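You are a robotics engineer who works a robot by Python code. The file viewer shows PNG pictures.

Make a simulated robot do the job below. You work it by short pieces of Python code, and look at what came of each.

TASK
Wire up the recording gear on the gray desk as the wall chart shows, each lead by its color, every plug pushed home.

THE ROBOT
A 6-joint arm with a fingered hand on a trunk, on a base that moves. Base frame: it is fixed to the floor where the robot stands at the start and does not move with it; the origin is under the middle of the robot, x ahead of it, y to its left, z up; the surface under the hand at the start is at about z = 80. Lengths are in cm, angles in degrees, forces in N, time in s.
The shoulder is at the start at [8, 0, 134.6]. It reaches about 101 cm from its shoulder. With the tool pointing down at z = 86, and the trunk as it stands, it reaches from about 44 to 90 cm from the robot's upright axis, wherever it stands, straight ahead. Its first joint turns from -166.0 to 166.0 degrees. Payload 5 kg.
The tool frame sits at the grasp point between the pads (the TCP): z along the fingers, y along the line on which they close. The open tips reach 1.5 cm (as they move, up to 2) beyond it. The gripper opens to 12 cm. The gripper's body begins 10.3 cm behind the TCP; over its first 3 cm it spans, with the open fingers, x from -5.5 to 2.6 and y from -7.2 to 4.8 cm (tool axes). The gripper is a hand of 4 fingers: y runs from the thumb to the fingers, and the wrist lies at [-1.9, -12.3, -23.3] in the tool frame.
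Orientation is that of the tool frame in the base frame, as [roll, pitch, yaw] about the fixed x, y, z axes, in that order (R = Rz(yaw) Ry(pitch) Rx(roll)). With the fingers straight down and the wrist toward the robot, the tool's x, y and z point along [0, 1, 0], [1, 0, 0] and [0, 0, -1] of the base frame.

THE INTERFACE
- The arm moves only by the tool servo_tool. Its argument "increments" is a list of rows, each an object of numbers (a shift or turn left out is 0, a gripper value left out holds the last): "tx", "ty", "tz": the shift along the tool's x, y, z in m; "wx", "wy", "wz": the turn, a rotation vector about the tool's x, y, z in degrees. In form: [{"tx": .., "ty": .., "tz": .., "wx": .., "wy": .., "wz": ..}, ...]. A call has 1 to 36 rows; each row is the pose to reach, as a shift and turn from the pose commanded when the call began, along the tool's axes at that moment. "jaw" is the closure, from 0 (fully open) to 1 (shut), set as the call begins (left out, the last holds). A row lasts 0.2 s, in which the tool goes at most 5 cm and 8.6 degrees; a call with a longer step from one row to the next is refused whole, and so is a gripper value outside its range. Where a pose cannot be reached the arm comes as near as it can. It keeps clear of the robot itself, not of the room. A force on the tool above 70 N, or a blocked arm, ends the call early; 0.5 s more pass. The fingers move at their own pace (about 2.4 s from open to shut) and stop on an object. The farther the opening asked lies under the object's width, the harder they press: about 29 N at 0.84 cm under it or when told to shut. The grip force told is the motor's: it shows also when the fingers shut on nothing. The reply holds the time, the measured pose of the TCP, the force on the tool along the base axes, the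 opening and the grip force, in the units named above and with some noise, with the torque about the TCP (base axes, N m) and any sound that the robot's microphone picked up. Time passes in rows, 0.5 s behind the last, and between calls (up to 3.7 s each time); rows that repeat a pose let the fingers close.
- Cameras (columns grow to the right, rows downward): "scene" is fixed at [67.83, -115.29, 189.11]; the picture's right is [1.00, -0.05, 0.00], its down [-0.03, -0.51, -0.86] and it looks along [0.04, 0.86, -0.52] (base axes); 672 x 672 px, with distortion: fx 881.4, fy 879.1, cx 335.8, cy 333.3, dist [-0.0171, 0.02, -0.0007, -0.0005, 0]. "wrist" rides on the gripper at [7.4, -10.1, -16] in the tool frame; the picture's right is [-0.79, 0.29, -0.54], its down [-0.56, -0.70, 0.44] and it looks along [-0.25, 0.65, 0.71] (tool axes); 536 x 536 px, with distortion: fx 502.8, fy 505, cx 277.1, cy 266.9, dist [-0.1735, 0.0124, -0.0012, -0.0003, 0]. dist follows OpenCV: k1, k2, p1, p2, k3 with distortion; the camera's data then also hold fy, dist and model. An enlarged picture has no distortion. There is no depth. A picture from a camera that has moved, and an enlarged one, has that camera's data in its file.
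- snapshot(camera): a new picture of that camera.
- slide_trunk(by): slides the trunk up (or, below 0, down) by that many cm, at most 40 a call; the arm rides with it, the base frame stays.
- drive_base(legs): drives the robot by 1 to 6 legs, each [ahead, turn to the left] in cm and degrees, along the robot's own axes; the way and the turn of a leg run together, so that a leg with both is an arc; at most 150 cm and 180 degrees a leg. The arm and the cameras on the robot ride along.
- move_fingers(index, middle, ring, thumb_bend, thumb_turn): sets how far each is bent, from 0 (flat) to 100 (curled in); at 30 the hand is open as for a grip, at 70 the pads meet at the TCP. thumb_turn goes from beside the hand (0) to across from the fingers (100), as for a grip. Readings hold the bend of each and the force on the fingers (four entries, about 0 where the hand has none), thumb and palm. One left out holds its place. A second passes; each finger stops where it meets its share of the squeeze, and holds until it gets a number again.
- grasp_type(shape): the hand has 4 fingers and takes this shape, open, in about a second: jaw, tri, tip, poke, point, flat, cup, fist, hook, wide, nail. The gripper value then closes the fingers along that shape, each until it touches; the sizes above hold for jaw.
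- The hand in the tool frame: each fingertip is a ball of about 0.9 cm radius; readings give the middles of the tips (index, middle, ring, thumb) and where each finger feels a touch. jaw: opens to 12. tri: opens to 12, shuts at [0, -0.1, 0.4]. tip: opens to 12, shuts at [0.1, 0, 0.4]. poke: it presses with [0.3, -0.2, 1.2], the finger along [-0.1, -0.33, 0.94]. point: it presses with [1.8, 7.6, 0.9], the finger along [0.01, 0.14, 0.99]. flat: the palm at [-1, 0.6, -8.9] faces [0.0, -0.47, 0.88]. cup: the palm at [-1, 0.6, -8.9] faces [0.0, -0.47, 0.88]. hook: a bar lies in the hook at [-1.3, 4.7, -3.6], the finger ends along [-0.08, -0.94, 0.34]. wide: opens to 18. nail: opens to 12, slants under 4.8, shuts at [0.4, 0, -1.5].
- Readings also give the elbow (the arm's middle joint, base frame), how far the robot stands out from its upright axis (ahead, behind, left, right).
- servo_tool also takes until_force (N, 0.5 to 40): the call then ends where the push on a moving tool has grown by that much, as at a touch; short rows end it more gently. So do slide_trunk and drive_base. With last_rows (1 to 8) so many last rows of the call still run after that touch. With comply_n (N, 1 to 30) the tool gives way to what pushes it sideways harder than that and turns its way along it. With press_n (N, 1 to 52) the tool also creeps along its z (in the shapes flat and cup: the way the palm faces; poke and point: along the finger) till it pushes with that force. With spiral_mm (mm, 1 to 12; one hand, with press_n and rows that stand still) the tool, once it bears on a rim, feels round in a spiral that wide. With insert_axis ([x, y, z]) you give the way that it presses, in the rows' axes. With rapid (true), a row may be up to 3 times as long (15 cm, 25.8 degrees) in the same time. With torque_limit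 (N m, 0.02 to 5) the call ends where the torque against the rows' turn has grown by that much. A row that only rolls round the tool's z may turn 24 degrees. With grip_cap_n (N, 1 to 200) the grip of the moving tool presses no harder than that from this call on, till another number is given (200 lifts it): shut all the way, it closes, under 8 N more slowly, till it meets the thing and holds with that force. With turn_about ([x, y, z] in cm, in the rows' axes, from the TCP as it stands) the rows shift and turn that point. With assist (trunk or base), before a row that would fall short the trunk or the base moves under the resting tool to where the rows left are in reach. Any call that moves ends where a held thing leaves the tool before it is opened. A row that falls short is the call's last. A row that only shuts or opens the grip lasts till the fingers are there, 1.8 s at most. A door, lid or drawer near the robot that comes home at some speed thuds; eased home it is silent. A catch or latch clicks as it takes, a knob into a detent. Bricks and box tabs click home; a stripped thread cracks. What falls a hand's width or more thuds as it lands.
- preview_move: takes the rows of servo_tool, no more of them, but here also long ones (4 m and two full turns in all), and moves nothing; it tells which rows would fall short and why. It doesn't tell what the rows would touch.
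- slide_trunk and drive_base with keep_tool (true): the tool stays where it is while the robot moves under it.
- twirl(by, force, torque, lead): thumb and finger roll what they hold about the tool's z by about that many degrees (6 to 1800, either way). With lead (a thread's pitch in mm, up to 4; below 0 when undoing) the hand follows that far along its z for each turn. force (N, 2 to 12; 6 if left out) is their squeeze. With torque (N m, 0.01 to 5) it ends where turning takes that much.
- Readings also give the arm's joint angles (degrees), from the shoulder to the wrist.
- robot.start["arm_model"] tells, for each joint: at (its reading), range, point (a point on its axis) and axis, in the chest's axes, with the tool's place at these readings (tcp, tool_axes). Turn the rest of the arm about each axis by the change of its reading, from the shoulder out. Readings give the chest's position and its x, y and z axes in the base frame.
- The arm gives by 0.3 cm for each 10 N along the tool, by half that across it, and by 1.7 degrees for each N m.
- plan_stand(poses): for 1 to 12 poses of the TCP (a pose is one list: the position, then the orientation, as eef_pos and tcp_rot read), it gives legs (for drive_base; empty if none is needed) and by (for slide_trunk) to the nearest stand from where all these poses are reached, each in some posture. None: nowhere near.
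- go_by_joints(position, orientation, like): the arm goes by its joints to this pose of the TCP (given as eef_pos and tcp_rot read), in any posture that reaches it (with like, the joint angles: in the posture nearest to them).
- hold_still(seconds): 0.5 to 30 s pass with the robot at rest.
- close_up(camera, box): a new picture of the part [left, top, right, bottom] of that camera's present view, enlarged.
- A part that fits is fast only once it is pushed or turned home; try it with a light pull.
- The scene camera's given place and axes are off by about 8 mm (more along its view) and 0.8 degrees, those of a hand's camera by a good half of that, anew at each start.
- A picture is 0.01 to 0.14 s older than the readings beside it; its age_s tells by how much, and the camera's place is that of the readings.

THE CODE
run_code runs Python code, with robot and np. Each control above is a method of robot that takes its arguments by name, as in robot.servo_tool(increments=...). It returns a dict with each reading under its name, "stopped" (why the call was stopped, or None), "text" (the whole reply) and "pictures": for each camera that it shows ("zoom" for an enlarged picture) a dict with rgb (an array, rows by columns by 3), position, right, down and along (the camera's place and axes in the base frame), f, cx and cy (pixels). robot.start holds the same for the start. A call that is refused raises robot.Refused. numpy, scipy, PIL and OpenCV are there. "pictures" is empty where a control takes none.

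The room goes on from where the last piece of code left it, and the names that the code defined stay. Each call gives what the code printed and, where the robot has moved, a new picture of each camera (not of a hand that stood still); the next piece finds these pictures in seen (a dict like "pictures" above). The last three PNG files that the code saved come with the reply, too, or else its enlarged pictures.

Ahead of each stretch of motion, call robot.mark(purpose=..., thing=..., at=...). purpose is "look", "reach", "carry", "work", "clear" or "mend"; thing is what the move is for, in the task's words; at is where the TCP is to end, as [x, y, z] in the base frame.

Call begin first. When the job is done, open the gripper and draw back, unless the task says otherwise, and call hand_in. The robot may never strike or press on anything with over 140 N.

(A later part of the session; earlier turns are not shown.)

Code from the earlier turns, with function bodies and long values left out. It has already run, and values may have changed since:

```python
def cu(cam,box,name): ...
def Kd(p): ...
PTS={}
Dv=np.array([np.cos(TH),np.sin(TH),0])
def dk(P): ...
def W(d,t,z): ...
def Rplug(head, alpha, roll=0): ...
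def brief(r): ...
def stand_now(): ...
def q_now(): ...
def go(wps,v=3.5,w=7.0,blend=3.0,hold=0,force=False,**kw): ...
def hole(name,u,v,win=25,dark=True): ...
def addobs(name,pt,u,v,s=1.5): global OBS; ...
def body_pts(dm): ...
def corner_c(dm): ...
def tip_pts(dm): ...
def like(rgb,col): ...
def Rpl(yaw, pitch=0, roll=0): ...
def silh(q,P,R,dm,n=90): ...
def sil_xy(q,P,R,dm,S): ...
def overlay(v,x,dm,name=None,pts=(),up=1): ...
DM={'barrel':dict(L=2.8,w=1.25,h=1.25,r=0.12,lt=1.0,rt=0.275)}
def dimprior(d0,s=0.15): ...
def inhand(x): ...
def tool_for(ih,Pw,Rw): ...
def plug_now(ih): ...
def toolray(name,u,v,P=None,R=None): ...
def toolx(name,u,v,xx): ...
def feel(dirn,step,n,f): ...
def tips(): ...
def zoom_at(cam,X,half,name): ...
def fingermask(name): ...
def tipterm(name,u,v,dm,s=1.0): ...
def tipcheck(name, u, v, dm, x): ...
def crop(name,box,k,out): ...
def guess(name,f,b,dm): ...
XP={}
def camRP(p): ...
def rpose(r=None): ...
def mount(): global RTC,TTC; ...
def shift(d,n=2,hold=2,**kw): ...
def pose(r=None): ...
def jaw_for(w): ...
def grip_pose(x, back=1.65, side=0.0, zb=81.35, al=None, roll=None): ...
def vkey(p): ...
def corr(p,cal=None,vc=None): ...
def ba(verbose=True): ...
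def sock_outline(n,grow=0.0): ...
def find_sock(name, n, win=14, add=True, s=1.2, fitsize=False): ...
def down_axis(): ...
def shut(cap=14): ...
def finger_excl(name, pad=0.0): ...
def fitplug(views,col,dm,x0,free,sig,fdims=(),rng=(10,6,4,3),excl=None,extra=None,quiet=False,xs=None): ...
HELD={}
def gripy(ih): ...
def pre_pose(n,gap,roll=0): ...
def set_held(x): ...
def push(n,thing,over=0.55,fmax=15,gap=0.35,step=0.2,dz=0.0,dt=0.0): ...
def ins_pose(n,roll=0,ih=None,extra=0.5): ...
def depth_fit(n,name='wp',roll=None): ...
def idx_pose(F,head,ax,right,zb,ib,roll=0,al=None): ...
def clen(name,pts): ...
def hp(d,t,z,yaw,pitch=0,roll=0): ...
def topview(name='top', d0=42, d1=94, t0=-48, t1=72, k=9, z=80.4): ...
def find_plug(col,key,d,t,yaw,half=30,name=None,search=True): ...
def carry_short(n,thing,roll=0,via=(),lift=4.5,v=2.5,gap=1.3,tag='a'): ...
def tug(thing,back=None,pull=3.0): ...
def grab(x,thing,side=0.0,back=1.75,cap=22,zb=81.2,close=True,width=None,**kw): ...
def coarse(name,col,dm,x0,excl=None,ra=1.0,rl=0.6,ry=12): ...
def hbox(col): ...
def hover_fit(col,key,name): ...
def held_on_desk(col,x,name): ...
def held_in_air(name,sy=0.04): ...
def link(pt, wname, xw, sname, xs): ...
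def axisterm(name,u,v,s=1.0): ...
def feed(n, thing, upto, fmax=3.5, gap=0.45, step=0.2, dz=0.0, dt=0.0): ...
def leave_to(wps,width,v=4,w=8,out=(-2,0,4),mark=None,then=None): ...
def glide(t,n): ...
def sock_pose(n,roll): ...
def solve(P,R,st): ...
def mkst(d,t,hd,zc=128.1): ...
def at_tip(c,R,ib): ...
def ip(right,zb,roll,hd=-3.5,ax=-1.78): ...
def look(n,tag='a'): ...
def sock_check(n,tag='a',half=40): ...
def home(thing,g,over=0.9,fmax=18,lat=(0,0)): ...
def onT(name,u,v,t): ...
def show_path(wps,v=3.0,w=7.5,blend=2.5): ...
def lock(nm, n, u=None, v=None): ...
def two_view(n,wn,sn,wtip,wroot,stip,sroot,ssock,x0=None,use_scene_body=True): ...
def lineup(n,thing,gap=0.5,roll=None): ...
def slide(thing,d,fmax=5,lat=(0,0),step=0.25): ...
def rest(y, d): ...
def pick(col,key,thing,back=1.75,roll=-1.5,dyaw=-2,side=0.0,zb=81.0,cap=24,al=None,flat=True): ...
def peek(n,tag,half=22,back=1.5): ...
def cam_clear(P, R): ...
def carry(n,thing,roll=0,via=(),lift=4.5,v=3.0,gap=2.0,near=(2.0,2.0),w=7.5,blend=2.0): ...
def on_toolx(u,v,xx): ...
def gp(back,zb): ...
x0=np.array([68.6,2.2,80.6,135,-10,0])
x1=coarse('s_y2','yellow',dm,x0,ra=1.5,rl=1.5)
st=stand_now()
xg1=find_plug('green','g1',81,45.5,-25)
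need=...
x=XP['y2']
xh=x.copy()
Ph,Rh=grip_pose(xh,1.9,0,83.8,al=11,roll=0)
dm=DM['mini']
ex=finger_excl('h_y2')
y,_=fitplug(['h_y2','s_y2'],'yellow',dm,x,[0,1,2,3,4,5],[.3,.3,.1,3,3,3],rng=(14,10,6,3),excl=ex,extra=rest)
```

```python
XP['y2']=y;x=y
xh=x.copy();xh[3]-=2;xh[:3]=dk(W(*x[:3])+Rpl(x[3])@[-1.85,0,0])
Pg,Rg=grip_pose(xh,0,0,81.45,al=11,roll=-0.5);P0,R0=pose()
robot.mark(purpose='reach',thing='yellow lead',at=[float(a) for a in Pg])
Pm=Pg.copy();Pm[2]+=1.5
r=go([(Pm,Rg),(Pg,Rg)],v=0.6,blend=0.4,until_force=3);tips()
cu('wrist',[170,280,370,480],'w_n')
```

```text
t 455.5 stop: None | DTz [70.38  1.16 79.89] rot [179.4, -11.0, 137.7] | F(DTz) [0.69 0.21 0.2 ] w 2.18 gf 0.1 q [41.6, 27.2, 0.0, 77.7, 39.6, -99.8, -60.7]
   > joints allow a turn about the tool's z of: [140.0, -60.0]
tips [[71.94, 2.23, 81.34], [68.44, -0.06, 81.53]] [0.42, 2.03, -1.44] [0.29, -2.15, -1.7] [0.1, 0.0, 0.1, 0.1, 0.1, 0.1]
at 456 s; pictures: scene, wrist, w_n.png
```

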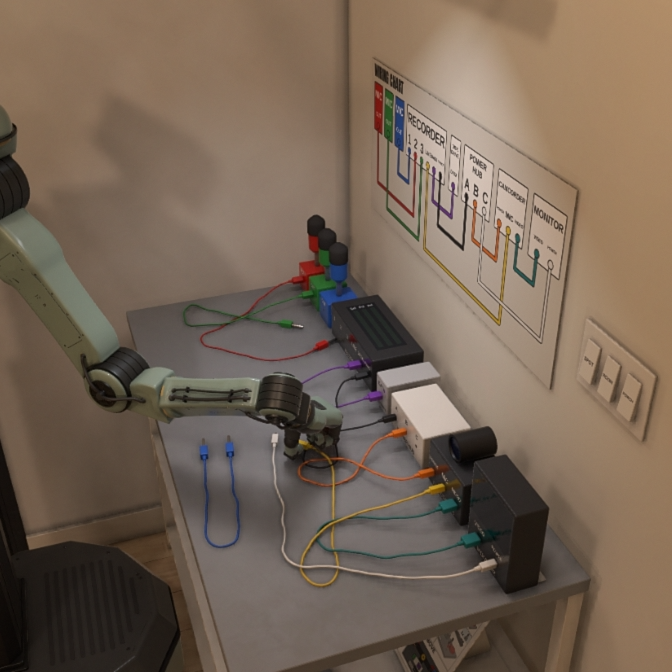

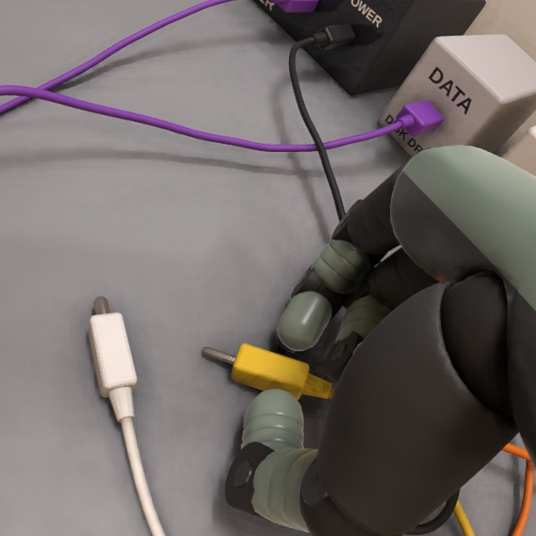

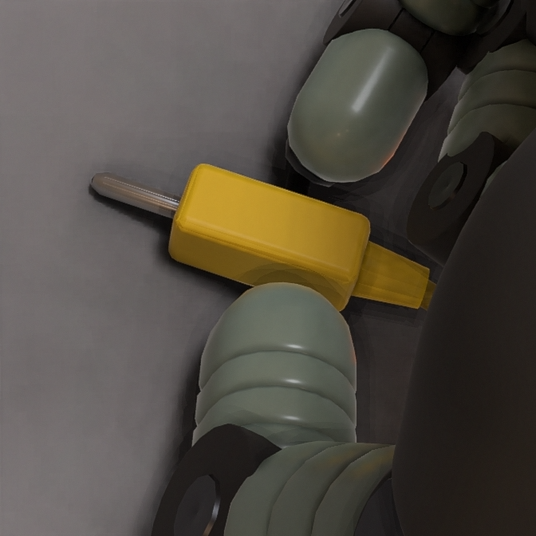

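```python
r=brief(robot.servo_tool(increments=[dict(tx=0)]*5,jaw=1.0,grip_cap_n=23));tips()
dm=DM['mini'];nm='hd_y2';cu('wrist',hbox('yellow'),nm);ex=finger_excl(nm);x0=XP['y2'].copy();x0[3]+=2
xg,_=fitplug([nm],'yellow',dm,coarse(nm,'yellow',dm,x0,ex),[0,1,2,3,4,5],[.5,.5,.05,5,2,2],rng=(10,6,4,3),excl=ex);overlay(nm,xg,dm)
HELD.update(col='yellow',dm=dict(dm),ih=inhand(xg),pic=nm,ih0=inhand(xg))
zoom_at('scene',W(70,0,81.3),30,'s_y2b');overlay('s_y2b',xg,dm)
```

```text
t 457.7 stop: None | DTz [70.39  1.15 79.94] rot [179.4, -10.9, 137.7] | F(DTz) [-0.14 -0.79 -0.1 ] w 0.53 gf 22.8 q [41.6, 27.2, 0.0, 77.8, 39.6, -99.8, -60.7]
   > mean force: [-0.23, -0.03, 0.08]
   > touch: [[0.32, 0.51, -1.23], -, -, [0.19, -0.67, -1.21]]
   > joints allow a turn about the tool's z of: [140.0, -60.0]
tips [[71.07, 1.98, 81.36], [69.05, 0.27, 81.53]] [0.65, 1.15, -1.38] [0.26, -1.46, -1.66] [18.5, 0.1, 0.0, 0.0, 18.8, 0.1]
touch [[70.68, 1.4, 81.14], None, None, [69.73, 0.69, 81.09]]
fit [ 69.02   2.53  80.49 127.35 -13.78   1.18] {} n [39] med 0.4 sd [0.03, 0.01, 0.05, 1.03, 1.43, 1.43]
at 458 s; pictures: scene, wrist, hd_y2_o.png, s_y2b.png, s_y2b_o.png
```

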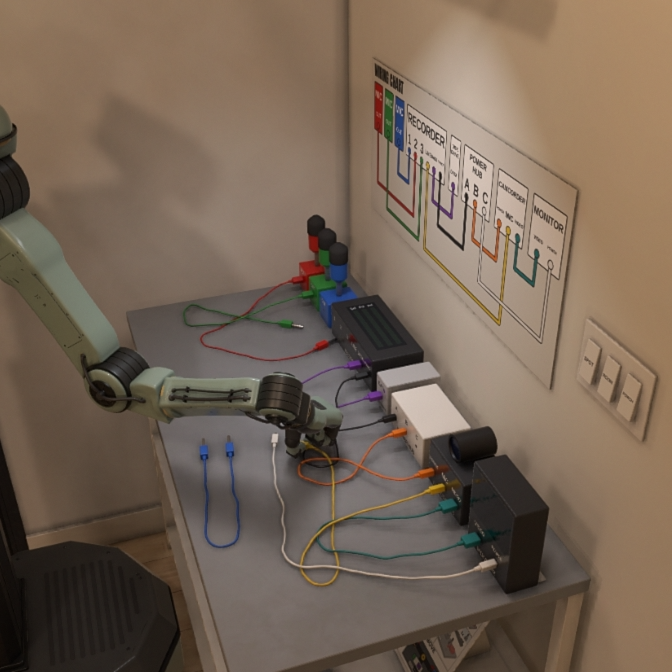

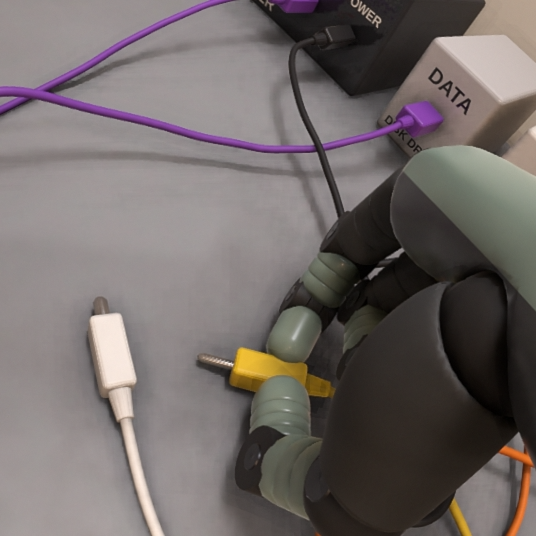

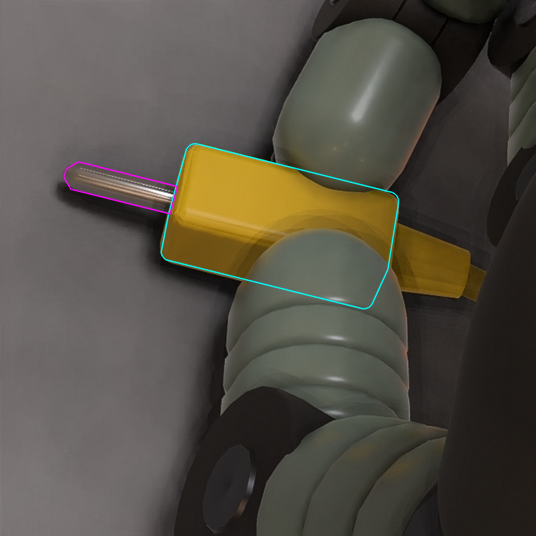

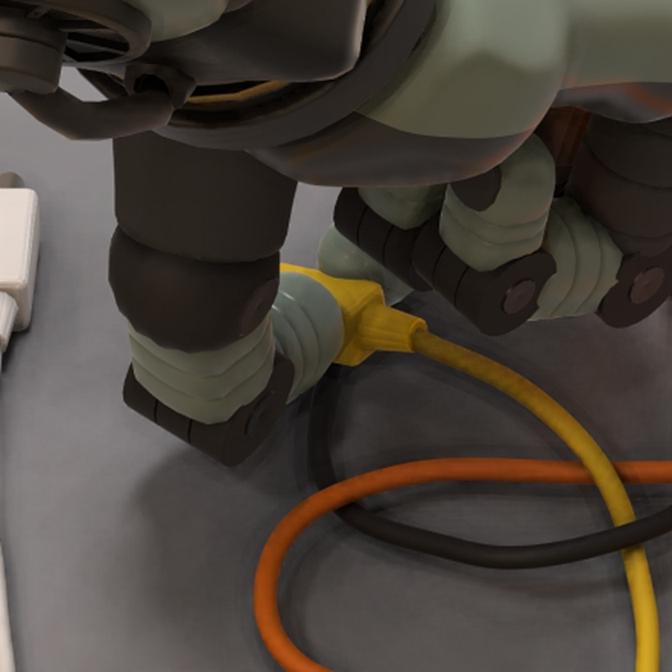

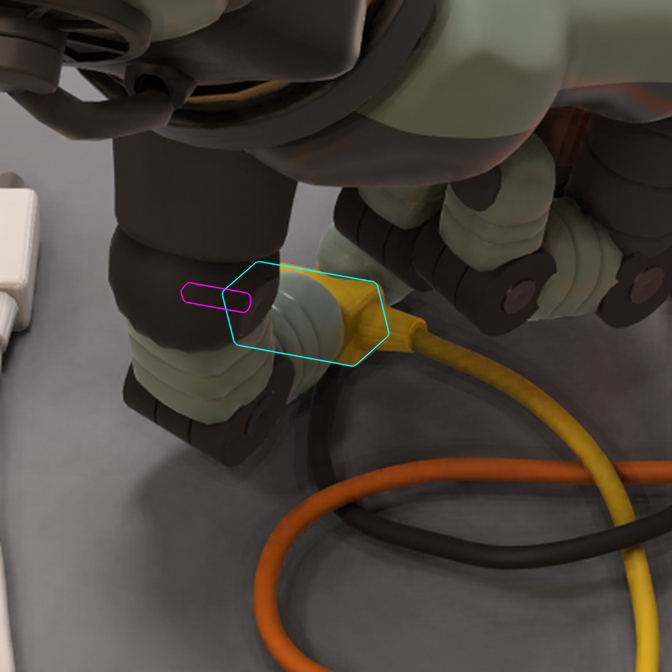

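```python
P0,R0=pose();Pt,Rt=pre_pose('LINE',1.8,-14)
robot.mark(purpose='carry',thing='yellow lead, recorder LINE',at=[float(a) for a in Pt])
wps=[(P0+[0,0,3.0],R0),hp(69.5,9,86.5,105,-6,0),hp(73.5,21,87,70,0,-4)]
r=go(wps,v=2.0,w=7,blend=2.0,hold=1);tips()
topview(k=13,d0=52,d1=92,t0=-46,t1=30)
```

```text
t 460.8 stop: None | DTz [73.17 19.29 85.84] rot [175.1, -24.7, 82.4] | F(DTz) [-0.63 -0.02 -0.5 ] w 0.5 gf 22.9 q [18.3, 1.5, 0.0, 119.4, 14.9, -75.7, 17.4]
   > touch: [[0.14, 0.39, -1.1], -, -, [0.07, -0.77, -1.2]]
   > joints allow a turn about the tool's z of: [70.0, -110.0]
tips [[73.91, 18.69, 87.51], [71.4, 19.67, 87.43]] [0.48, 1.09, -1.47] [0.32, -1.59, -1.68] [19.6, 0.1, 0.0, 0.0, 19.4, 0.0]
touch [[73.25, 18.84, 86.98], None, None, [72.16, 19.27, 86.95]]
at 461 s; pictures: scene, wrist, top.png
```

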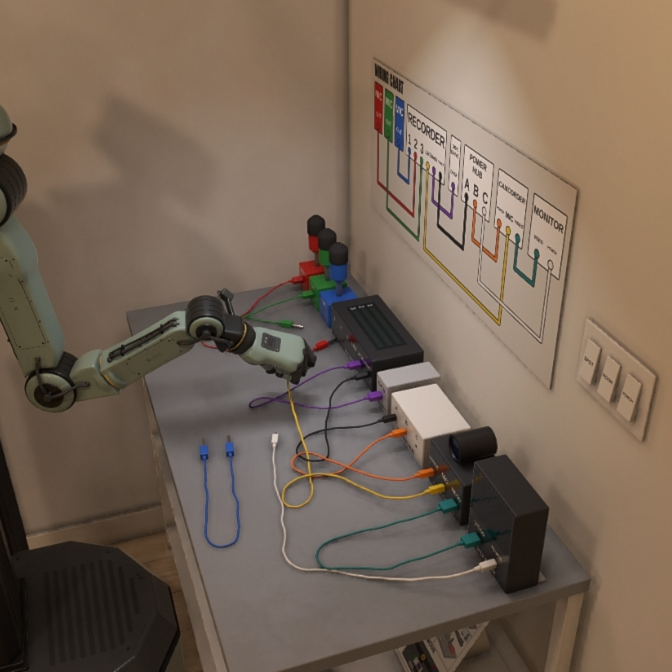

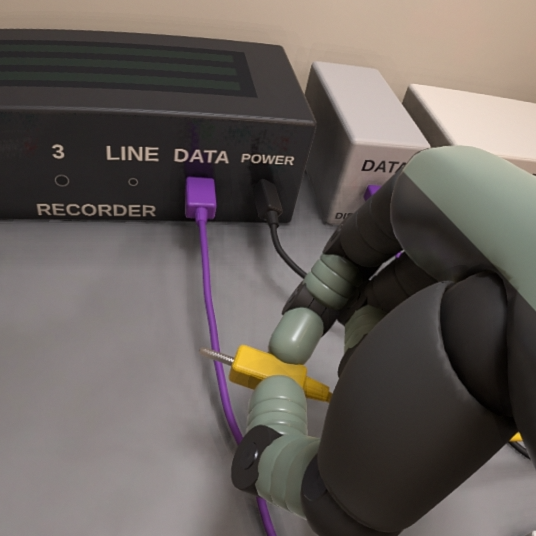

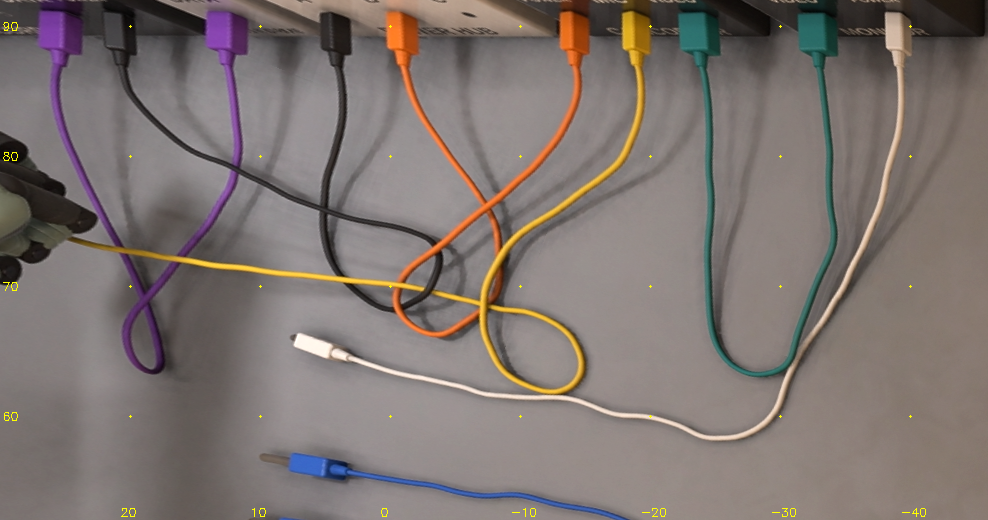

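```python
for n in('LINE','R3'):
    zoom_at('wrist',PTS[n],45,'w_%s_y'%n);find_sock('w_%s_y'%n,n,win=28,add=True)
ba(False);print([(n,dk(PTS[n])) for n in('LINE','R3','R2','DATA')])
Pt,Rt=pre_pose('LINE',1.6,-15)
r=go([hp(80,24.5,86,20,0,-12),(Pt-1.5*Dv+[0,0,0.8],Rt),(Pt,Rt)],v=1.8,w=7,blend=1.5,hold=1);tips()
wn,sn=peek('LINE','a')
```

```text
w_LINE_y LINE score 1.28 shift 4.2 -3.0 [280.9 273.3]
w_R3_y R3 score 1.16 shift 6.2 -2.5 [289. 278.]
[('LINE', array([89.3 , 25.06, 83.48])), ('R3', array([89.31, 29.45, 83.48])), ('R2', array([89.32, 33.89, 83.48])), ('DATA', array([89.29, 20.84, 83.48]))]
t 464.2 stop: None | DTz [84.7  24.72 82.58] rot [163.7, -25.4, 17.1] | F(DTz) [-0.1   0.03 -0.3 ] w 0.5 gf 22.5 q [-17.7, 26.0, 0.0, 73.7, -57.6, -94.1, 111.8]
   > touch: [[0.16, 0.38, -1.14], -, -, [0.28, -0.74, -1.24]]
   > joints allow a turn about the tool's z of: [70.0, -270.0]
tips [[84.39, 24.26, 84.17], [84.53, 26.67, 83.81]] [0.42, 0.94, -1.38] [0.4, -1.48, -1.68] [19.5, 0.1, 0.0, 0.0, 19.1, 0.0]
touch [[84.32, 24.73, 83.71], None, None, [84.52, 25.84, 83.57]]
rigid [ 86.41  25.19  83.55  -0.05   0.01 -14.54]
at 464 s; pictures: scene, wrist, sc_LINEa.png, air_LINEa_o.png, sc_LINEa_o.png
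```

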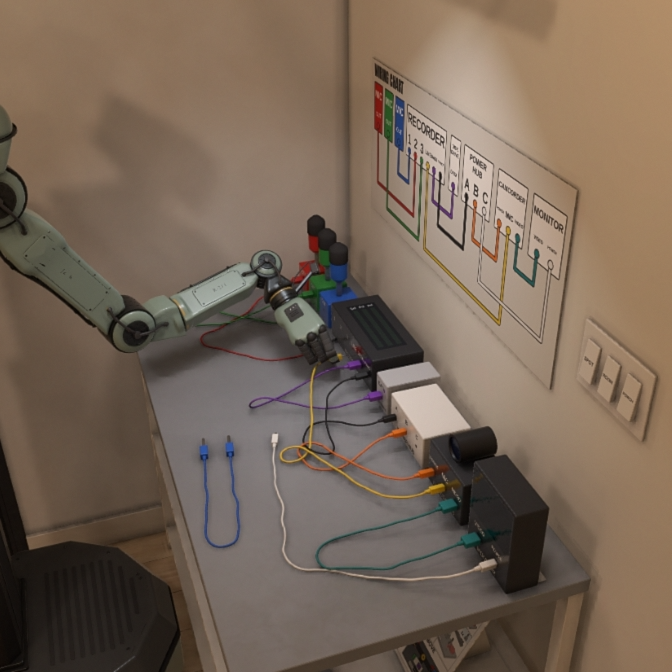

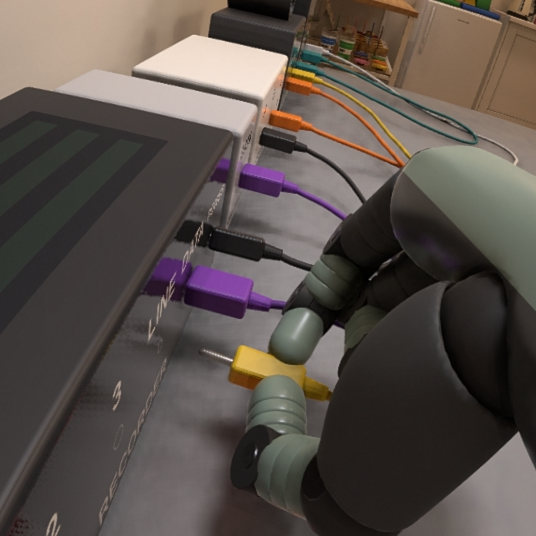

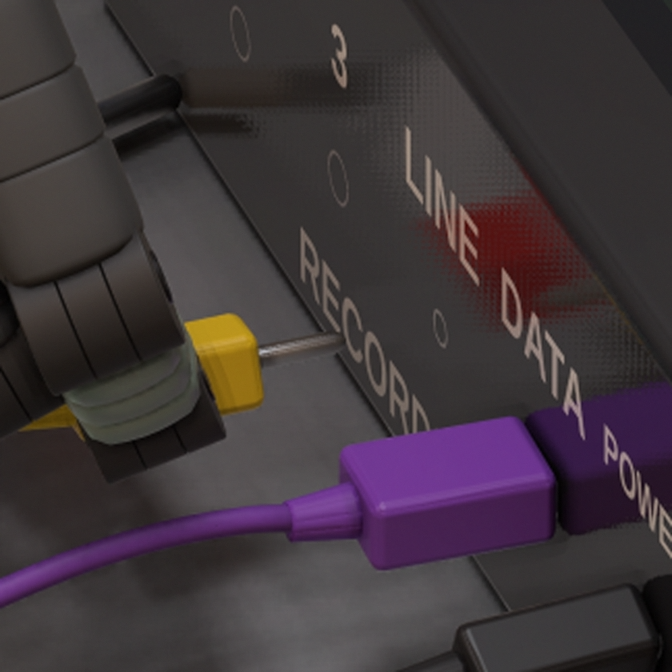

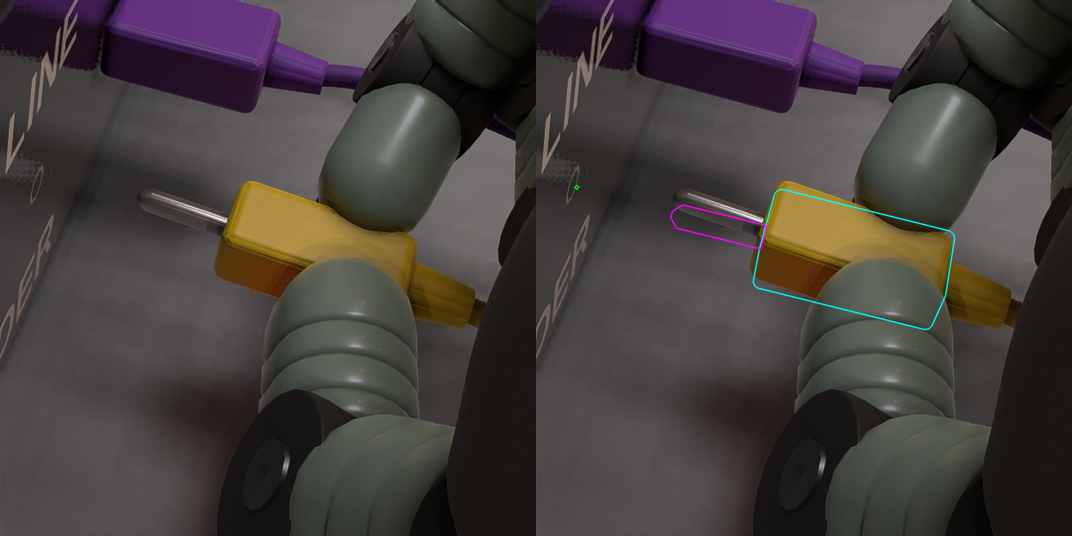

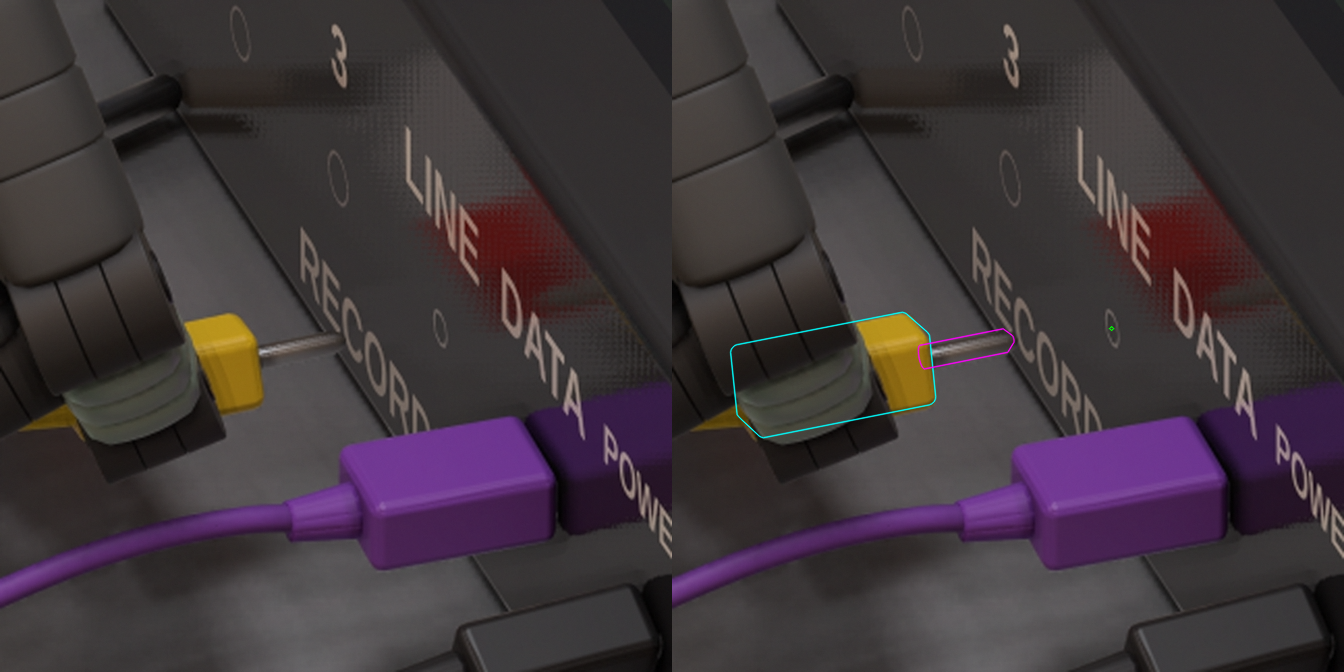

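```python
import inspect
addobs(wn,'LINE',37,185,1.0);lock(wn,'LINE',37,185)
print(two_view('LINE',wn,sn,(149,200),(222,225),(332,342),(262,354),(440.5,328.5)))
```

```text
lock [-0.05  0.   -0.02] resid [-0. -0.]
scene offset [1.37 0.45]
fit [ 86.39  25.1   83.64  -4.8    1.15 -12.55] {} n [40] med 0.38 sd [0.01, 0.01, 0.01, 0.77, 0.7, 1.93]
resid [ 0.4  0.6  0.1  1.1 -0.1 -0.2 -0.3] tip [87.79 24.98 83.67] socket [89.3  25.06 83.48]
[ 86.39  25.1   83.64  -4.8    1.15 -12.55]
at 464 s; pictures: air_LINEa_o.png, sc_LINEa_o.png
```

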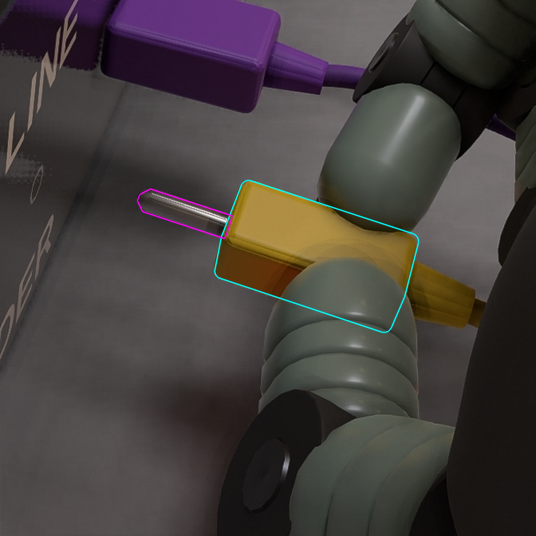

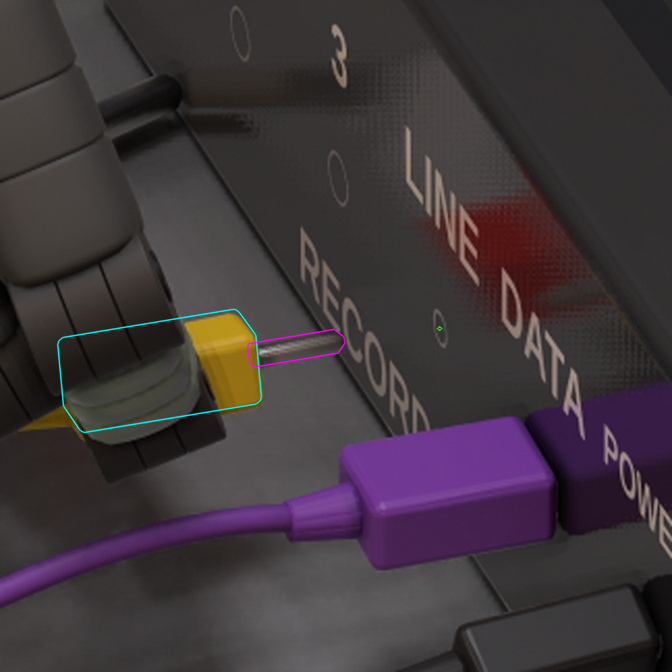

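```python
lineup('LINE','yellow lead',0.4)
wn,sn=peek('LINE','b',half=14,back=1.0)
```

```text
t 465.3 stop: None | DTz [85.66 24.47 82.43] rot [163.6, -24.2, 22.0] | F(DTz) [-0.59 -0.55  0.4 ] w 0.5 gf 22.9 q [-16.6, 25.5, 0.0, 74.7, -56.5, -90.3, 107.2]
   > touch: [[0.19, 0.41, -1.08], -, -, [0.17, -0.8, -1.21]]
   > joints allow a turn about the tool's z of: [70.0, -260.0]
tips [[85.54, 23.97, 83.99], [85.46, 26.38, 83.62]] [0.42, 0.94, -1.38] [0.4, -1.48, -1.68] [19.4, 0.1, 0.1, 0.1, 19.3, 0.0]
touch [[85.47, 24.39, 83.5], None, None, [85.43, 25.59, 83.29]]
rigid [ 87.45  24.97  83.41  -0.04  -0.16 -12.76]
at 465 s; pictures: scene, wrist, sc_LINEb.png, air_LINEb_o.png, sc_LINEb_o.png
```

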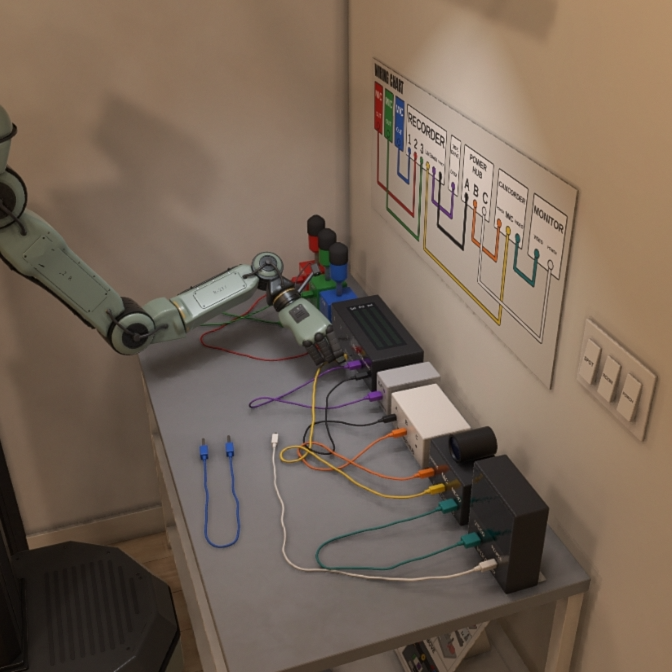

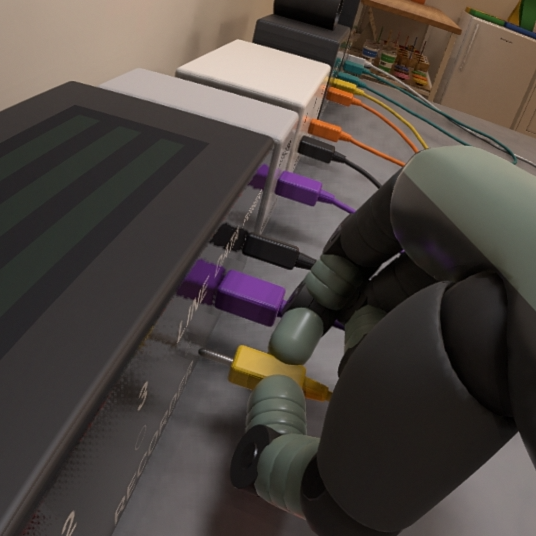

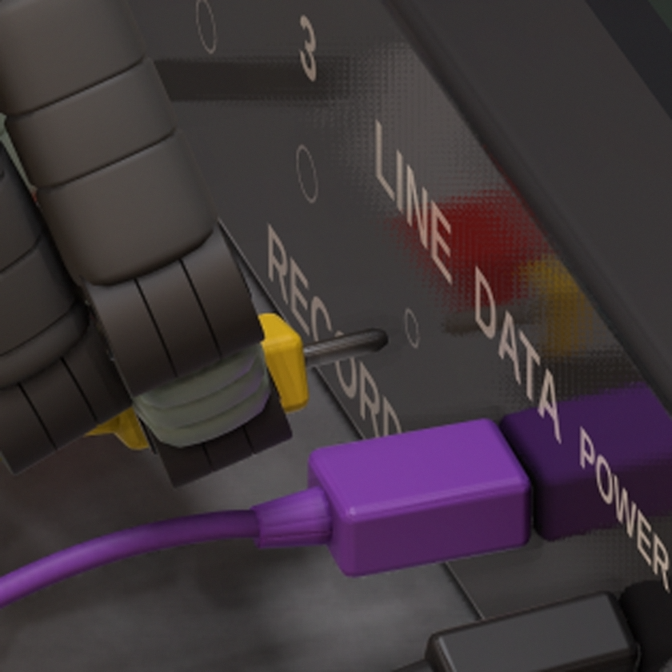

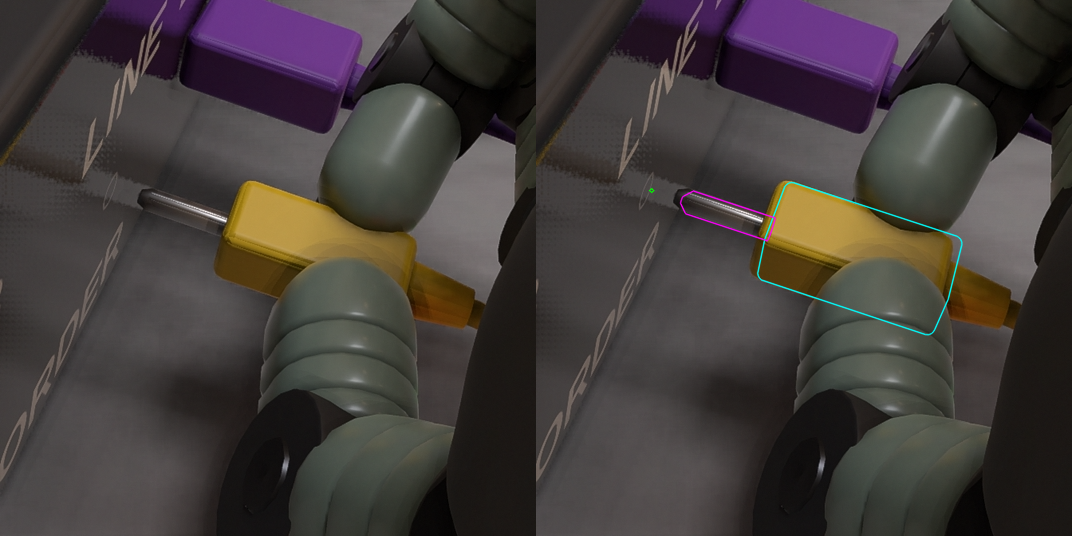

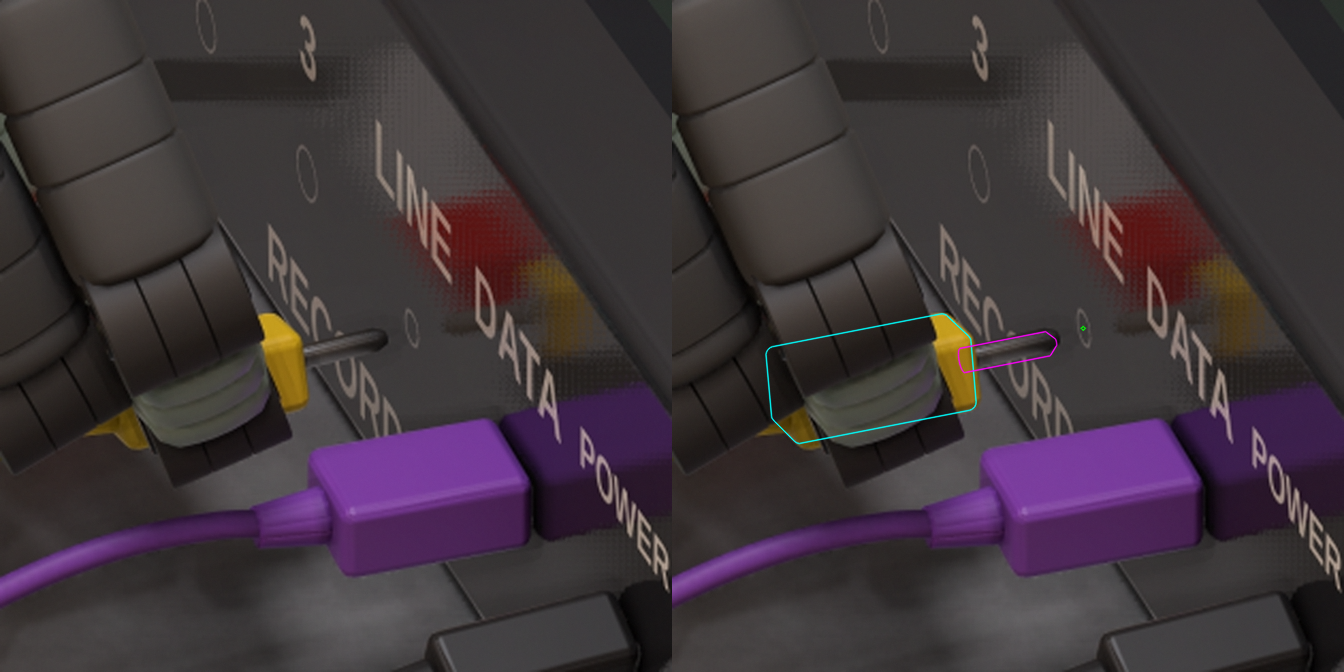

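```python
r=slide('yellow lead',1.3,fmax=4,lat=(0.09,0.02),step=0.2)
wn,sn=peek('LINE','c',half=14,back=1.0)
```

```text
t 467.5 stop: stopped in row 7: the force on the tool changed by as much as was asked; the commanded pose now lies on the row's line, as far along as the tool got | DTz [86.91 24.58 82.44] rot [163.6, -24.4, 22.2] | F(DTz) [ 1.89 -0.99  0.4 ] w 0.49 gf 22.9 q [-16.3, 27.1, 0.0, 72.1, -56.4, -89.5, 108.0]
   > touch: [[0.2, 0.36, -1.15], -, -, [0.18, -0.82, -1.15]]
   > joints allow a turn about the tool's z of: [70.0, -260.0]
   > stopped in row 7: the force on the tool changed by as much as was asked; the commanded pose now lies on the row's line, as far along as the tool got
tips [[86.65, 24.1, 84.23], [86.57, 26.5, 83.68]] [0.5, 0.97, -1.54] [0.4, -1.48, -1.68] [19.8, 0.1, 0.0, 0.0, 19.5, 0.1]
touch [[86.56, 24.57, 83.61], None, None, [86.57, 25.71, 83.29]]
rigid [ 88.55  25.09  83.47   0.1   -0.1  -12.82] went 1.11
rigid [ 88.55  25.09  83.47   0.1   -0.1  -12.82]
at 467 s; pictures: scene, wrist, sc_LINEc.png, air_LINEc_o.png, sc_LINEc_o.png
```

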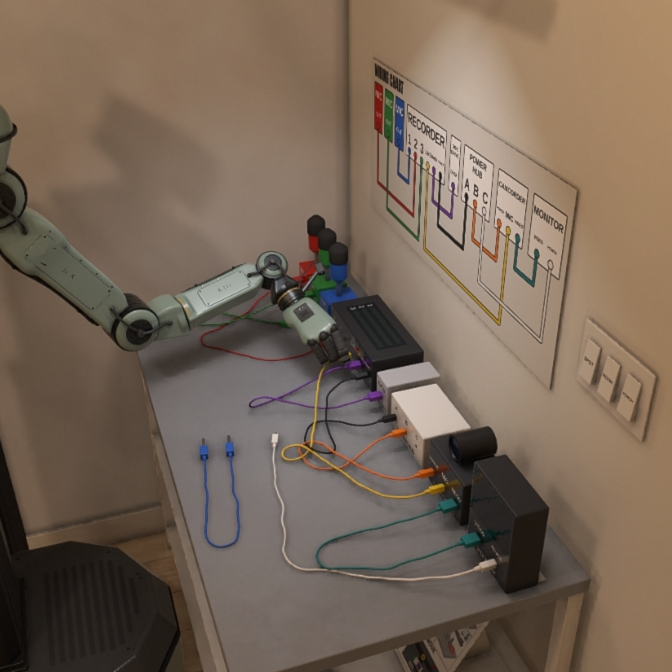

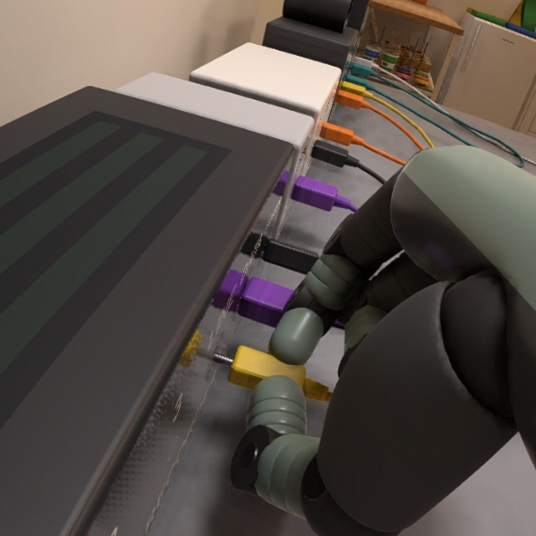

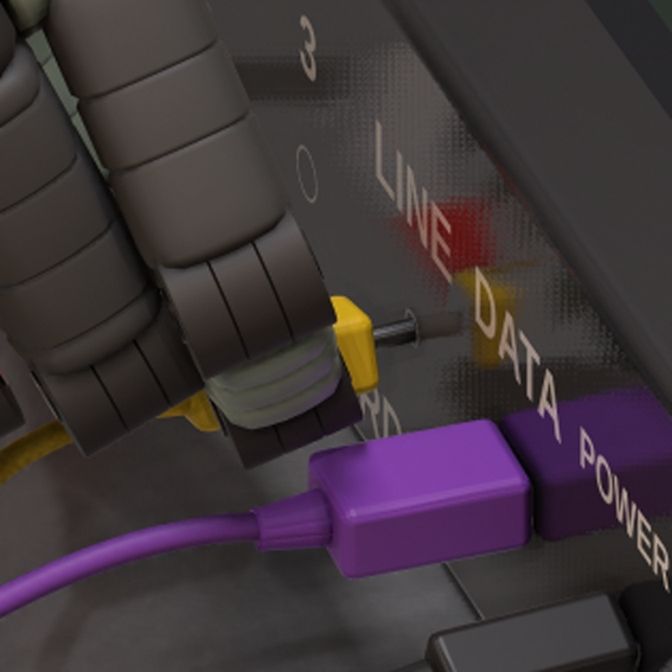

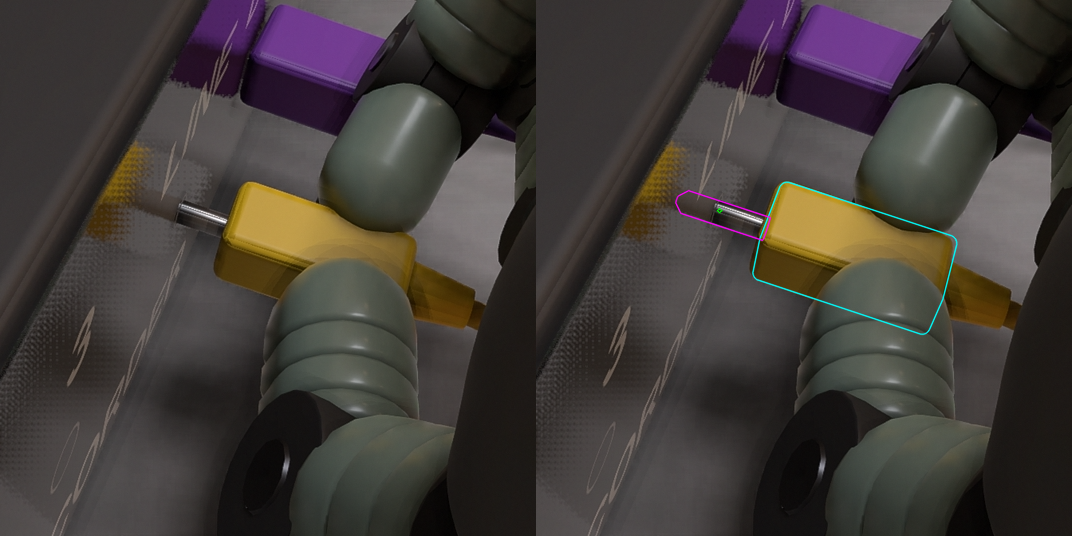

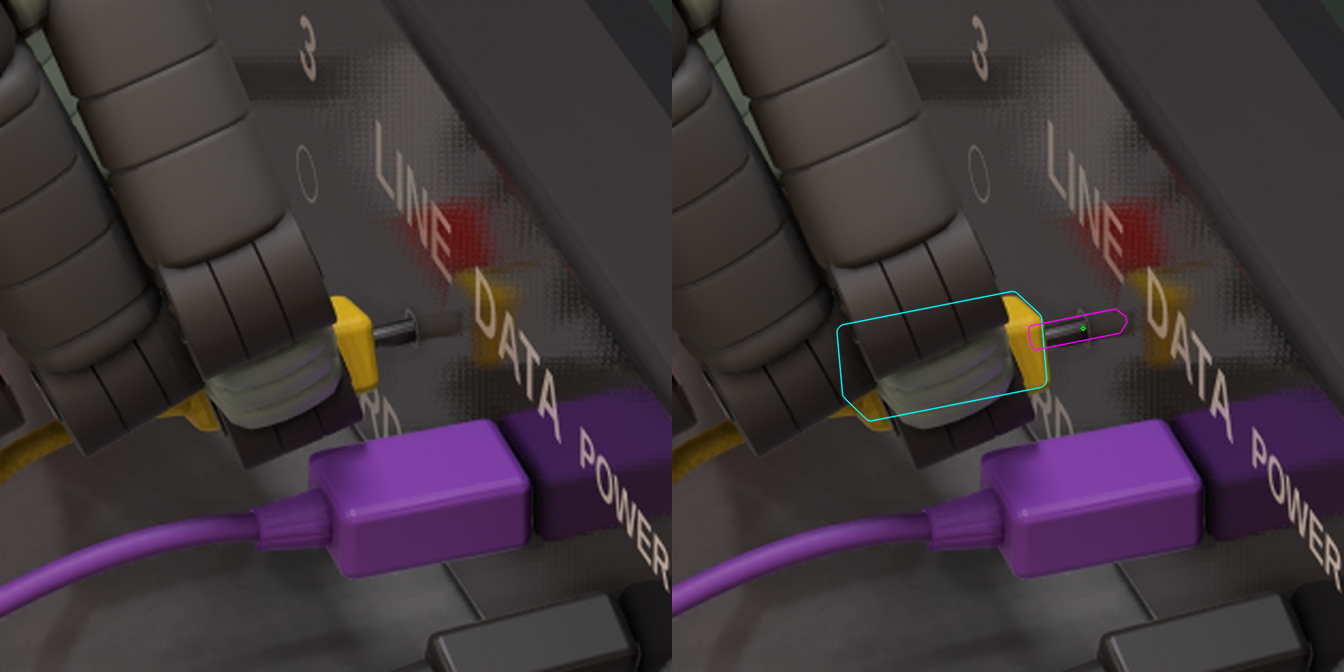

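```python
ok=home('yellow lead',0.75,over=1.0,fmax=15);print(ok)
if ok: r=tug('yellow lead')
wn,sn=peek('LINE','d',half=14,back=1.0)
```

```text
t 470.1 stop: stopped in row 9: the force on the tool changed by as much as was asked; the commanded pose now lies on the row's line, as far along as the tool got | DTz [87.79 24.65 82.47] rot [163.5, -24.2, 21.9] | F(DTz) [-4.3  -0.06  1.4 ] w 0.6 gf 23.6 q [-16.2, 28.9, 0.0, 69.1, -56.6, -89.0, 109.0]
   > touch: [[0.22, 0.41, -1.06], -, -, [0.0, -0.83, -1.25]]
   > joints allow a turn about the tool's z of: [70.0, -260.0]
   > heard: snap
   > stopped in row 9: the force on the tool changed by as much as was asked; the commanded pose now lies on the row's line, as far along as the tool got
tips [[87.57, 24.14, 84.24], [87.29, 26.57, 83.63]] [0.5, 0.97, -1.54] [0.19, -1.52, -1.72] [22.1, 0.1, 0.0, 0.0, 21.2, 0.1]
touch [[87.53, 24.54, 83.56], None, None, [87.29, 25.77, 83.32]]
plug if rigid [ 89.48  25.12  83.48  -0.24  -0.13 -12.9 ]
True
t 471.2 stop: None | DTz [87.63 24.67 82.49] rot [163.7, -24.1, 21.8] | F(DTz) [ 2.88 -1.18  0.7 ] w 0.58 gf 22.8 q [-16.2, 28.6, 0.0, 69.8, -56.5, -89.1, 108.6]
   > mean force: [2.68, 0.96, 1.11]
   > touch: [[0.18, 0.46, -1.19], -, -, [0.17, -0.82, -1.3]]
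   > joints allow a turn about the tool's z of: [70.0, -260.0]
rigid [ 89.31  25.13  83.45  -0.22  -0.27 -12.77]
at 471 s; pictures: scene, wrist, sc_LINEd.png, air_LINEd_o.png, sc_LINEd_o.png
```

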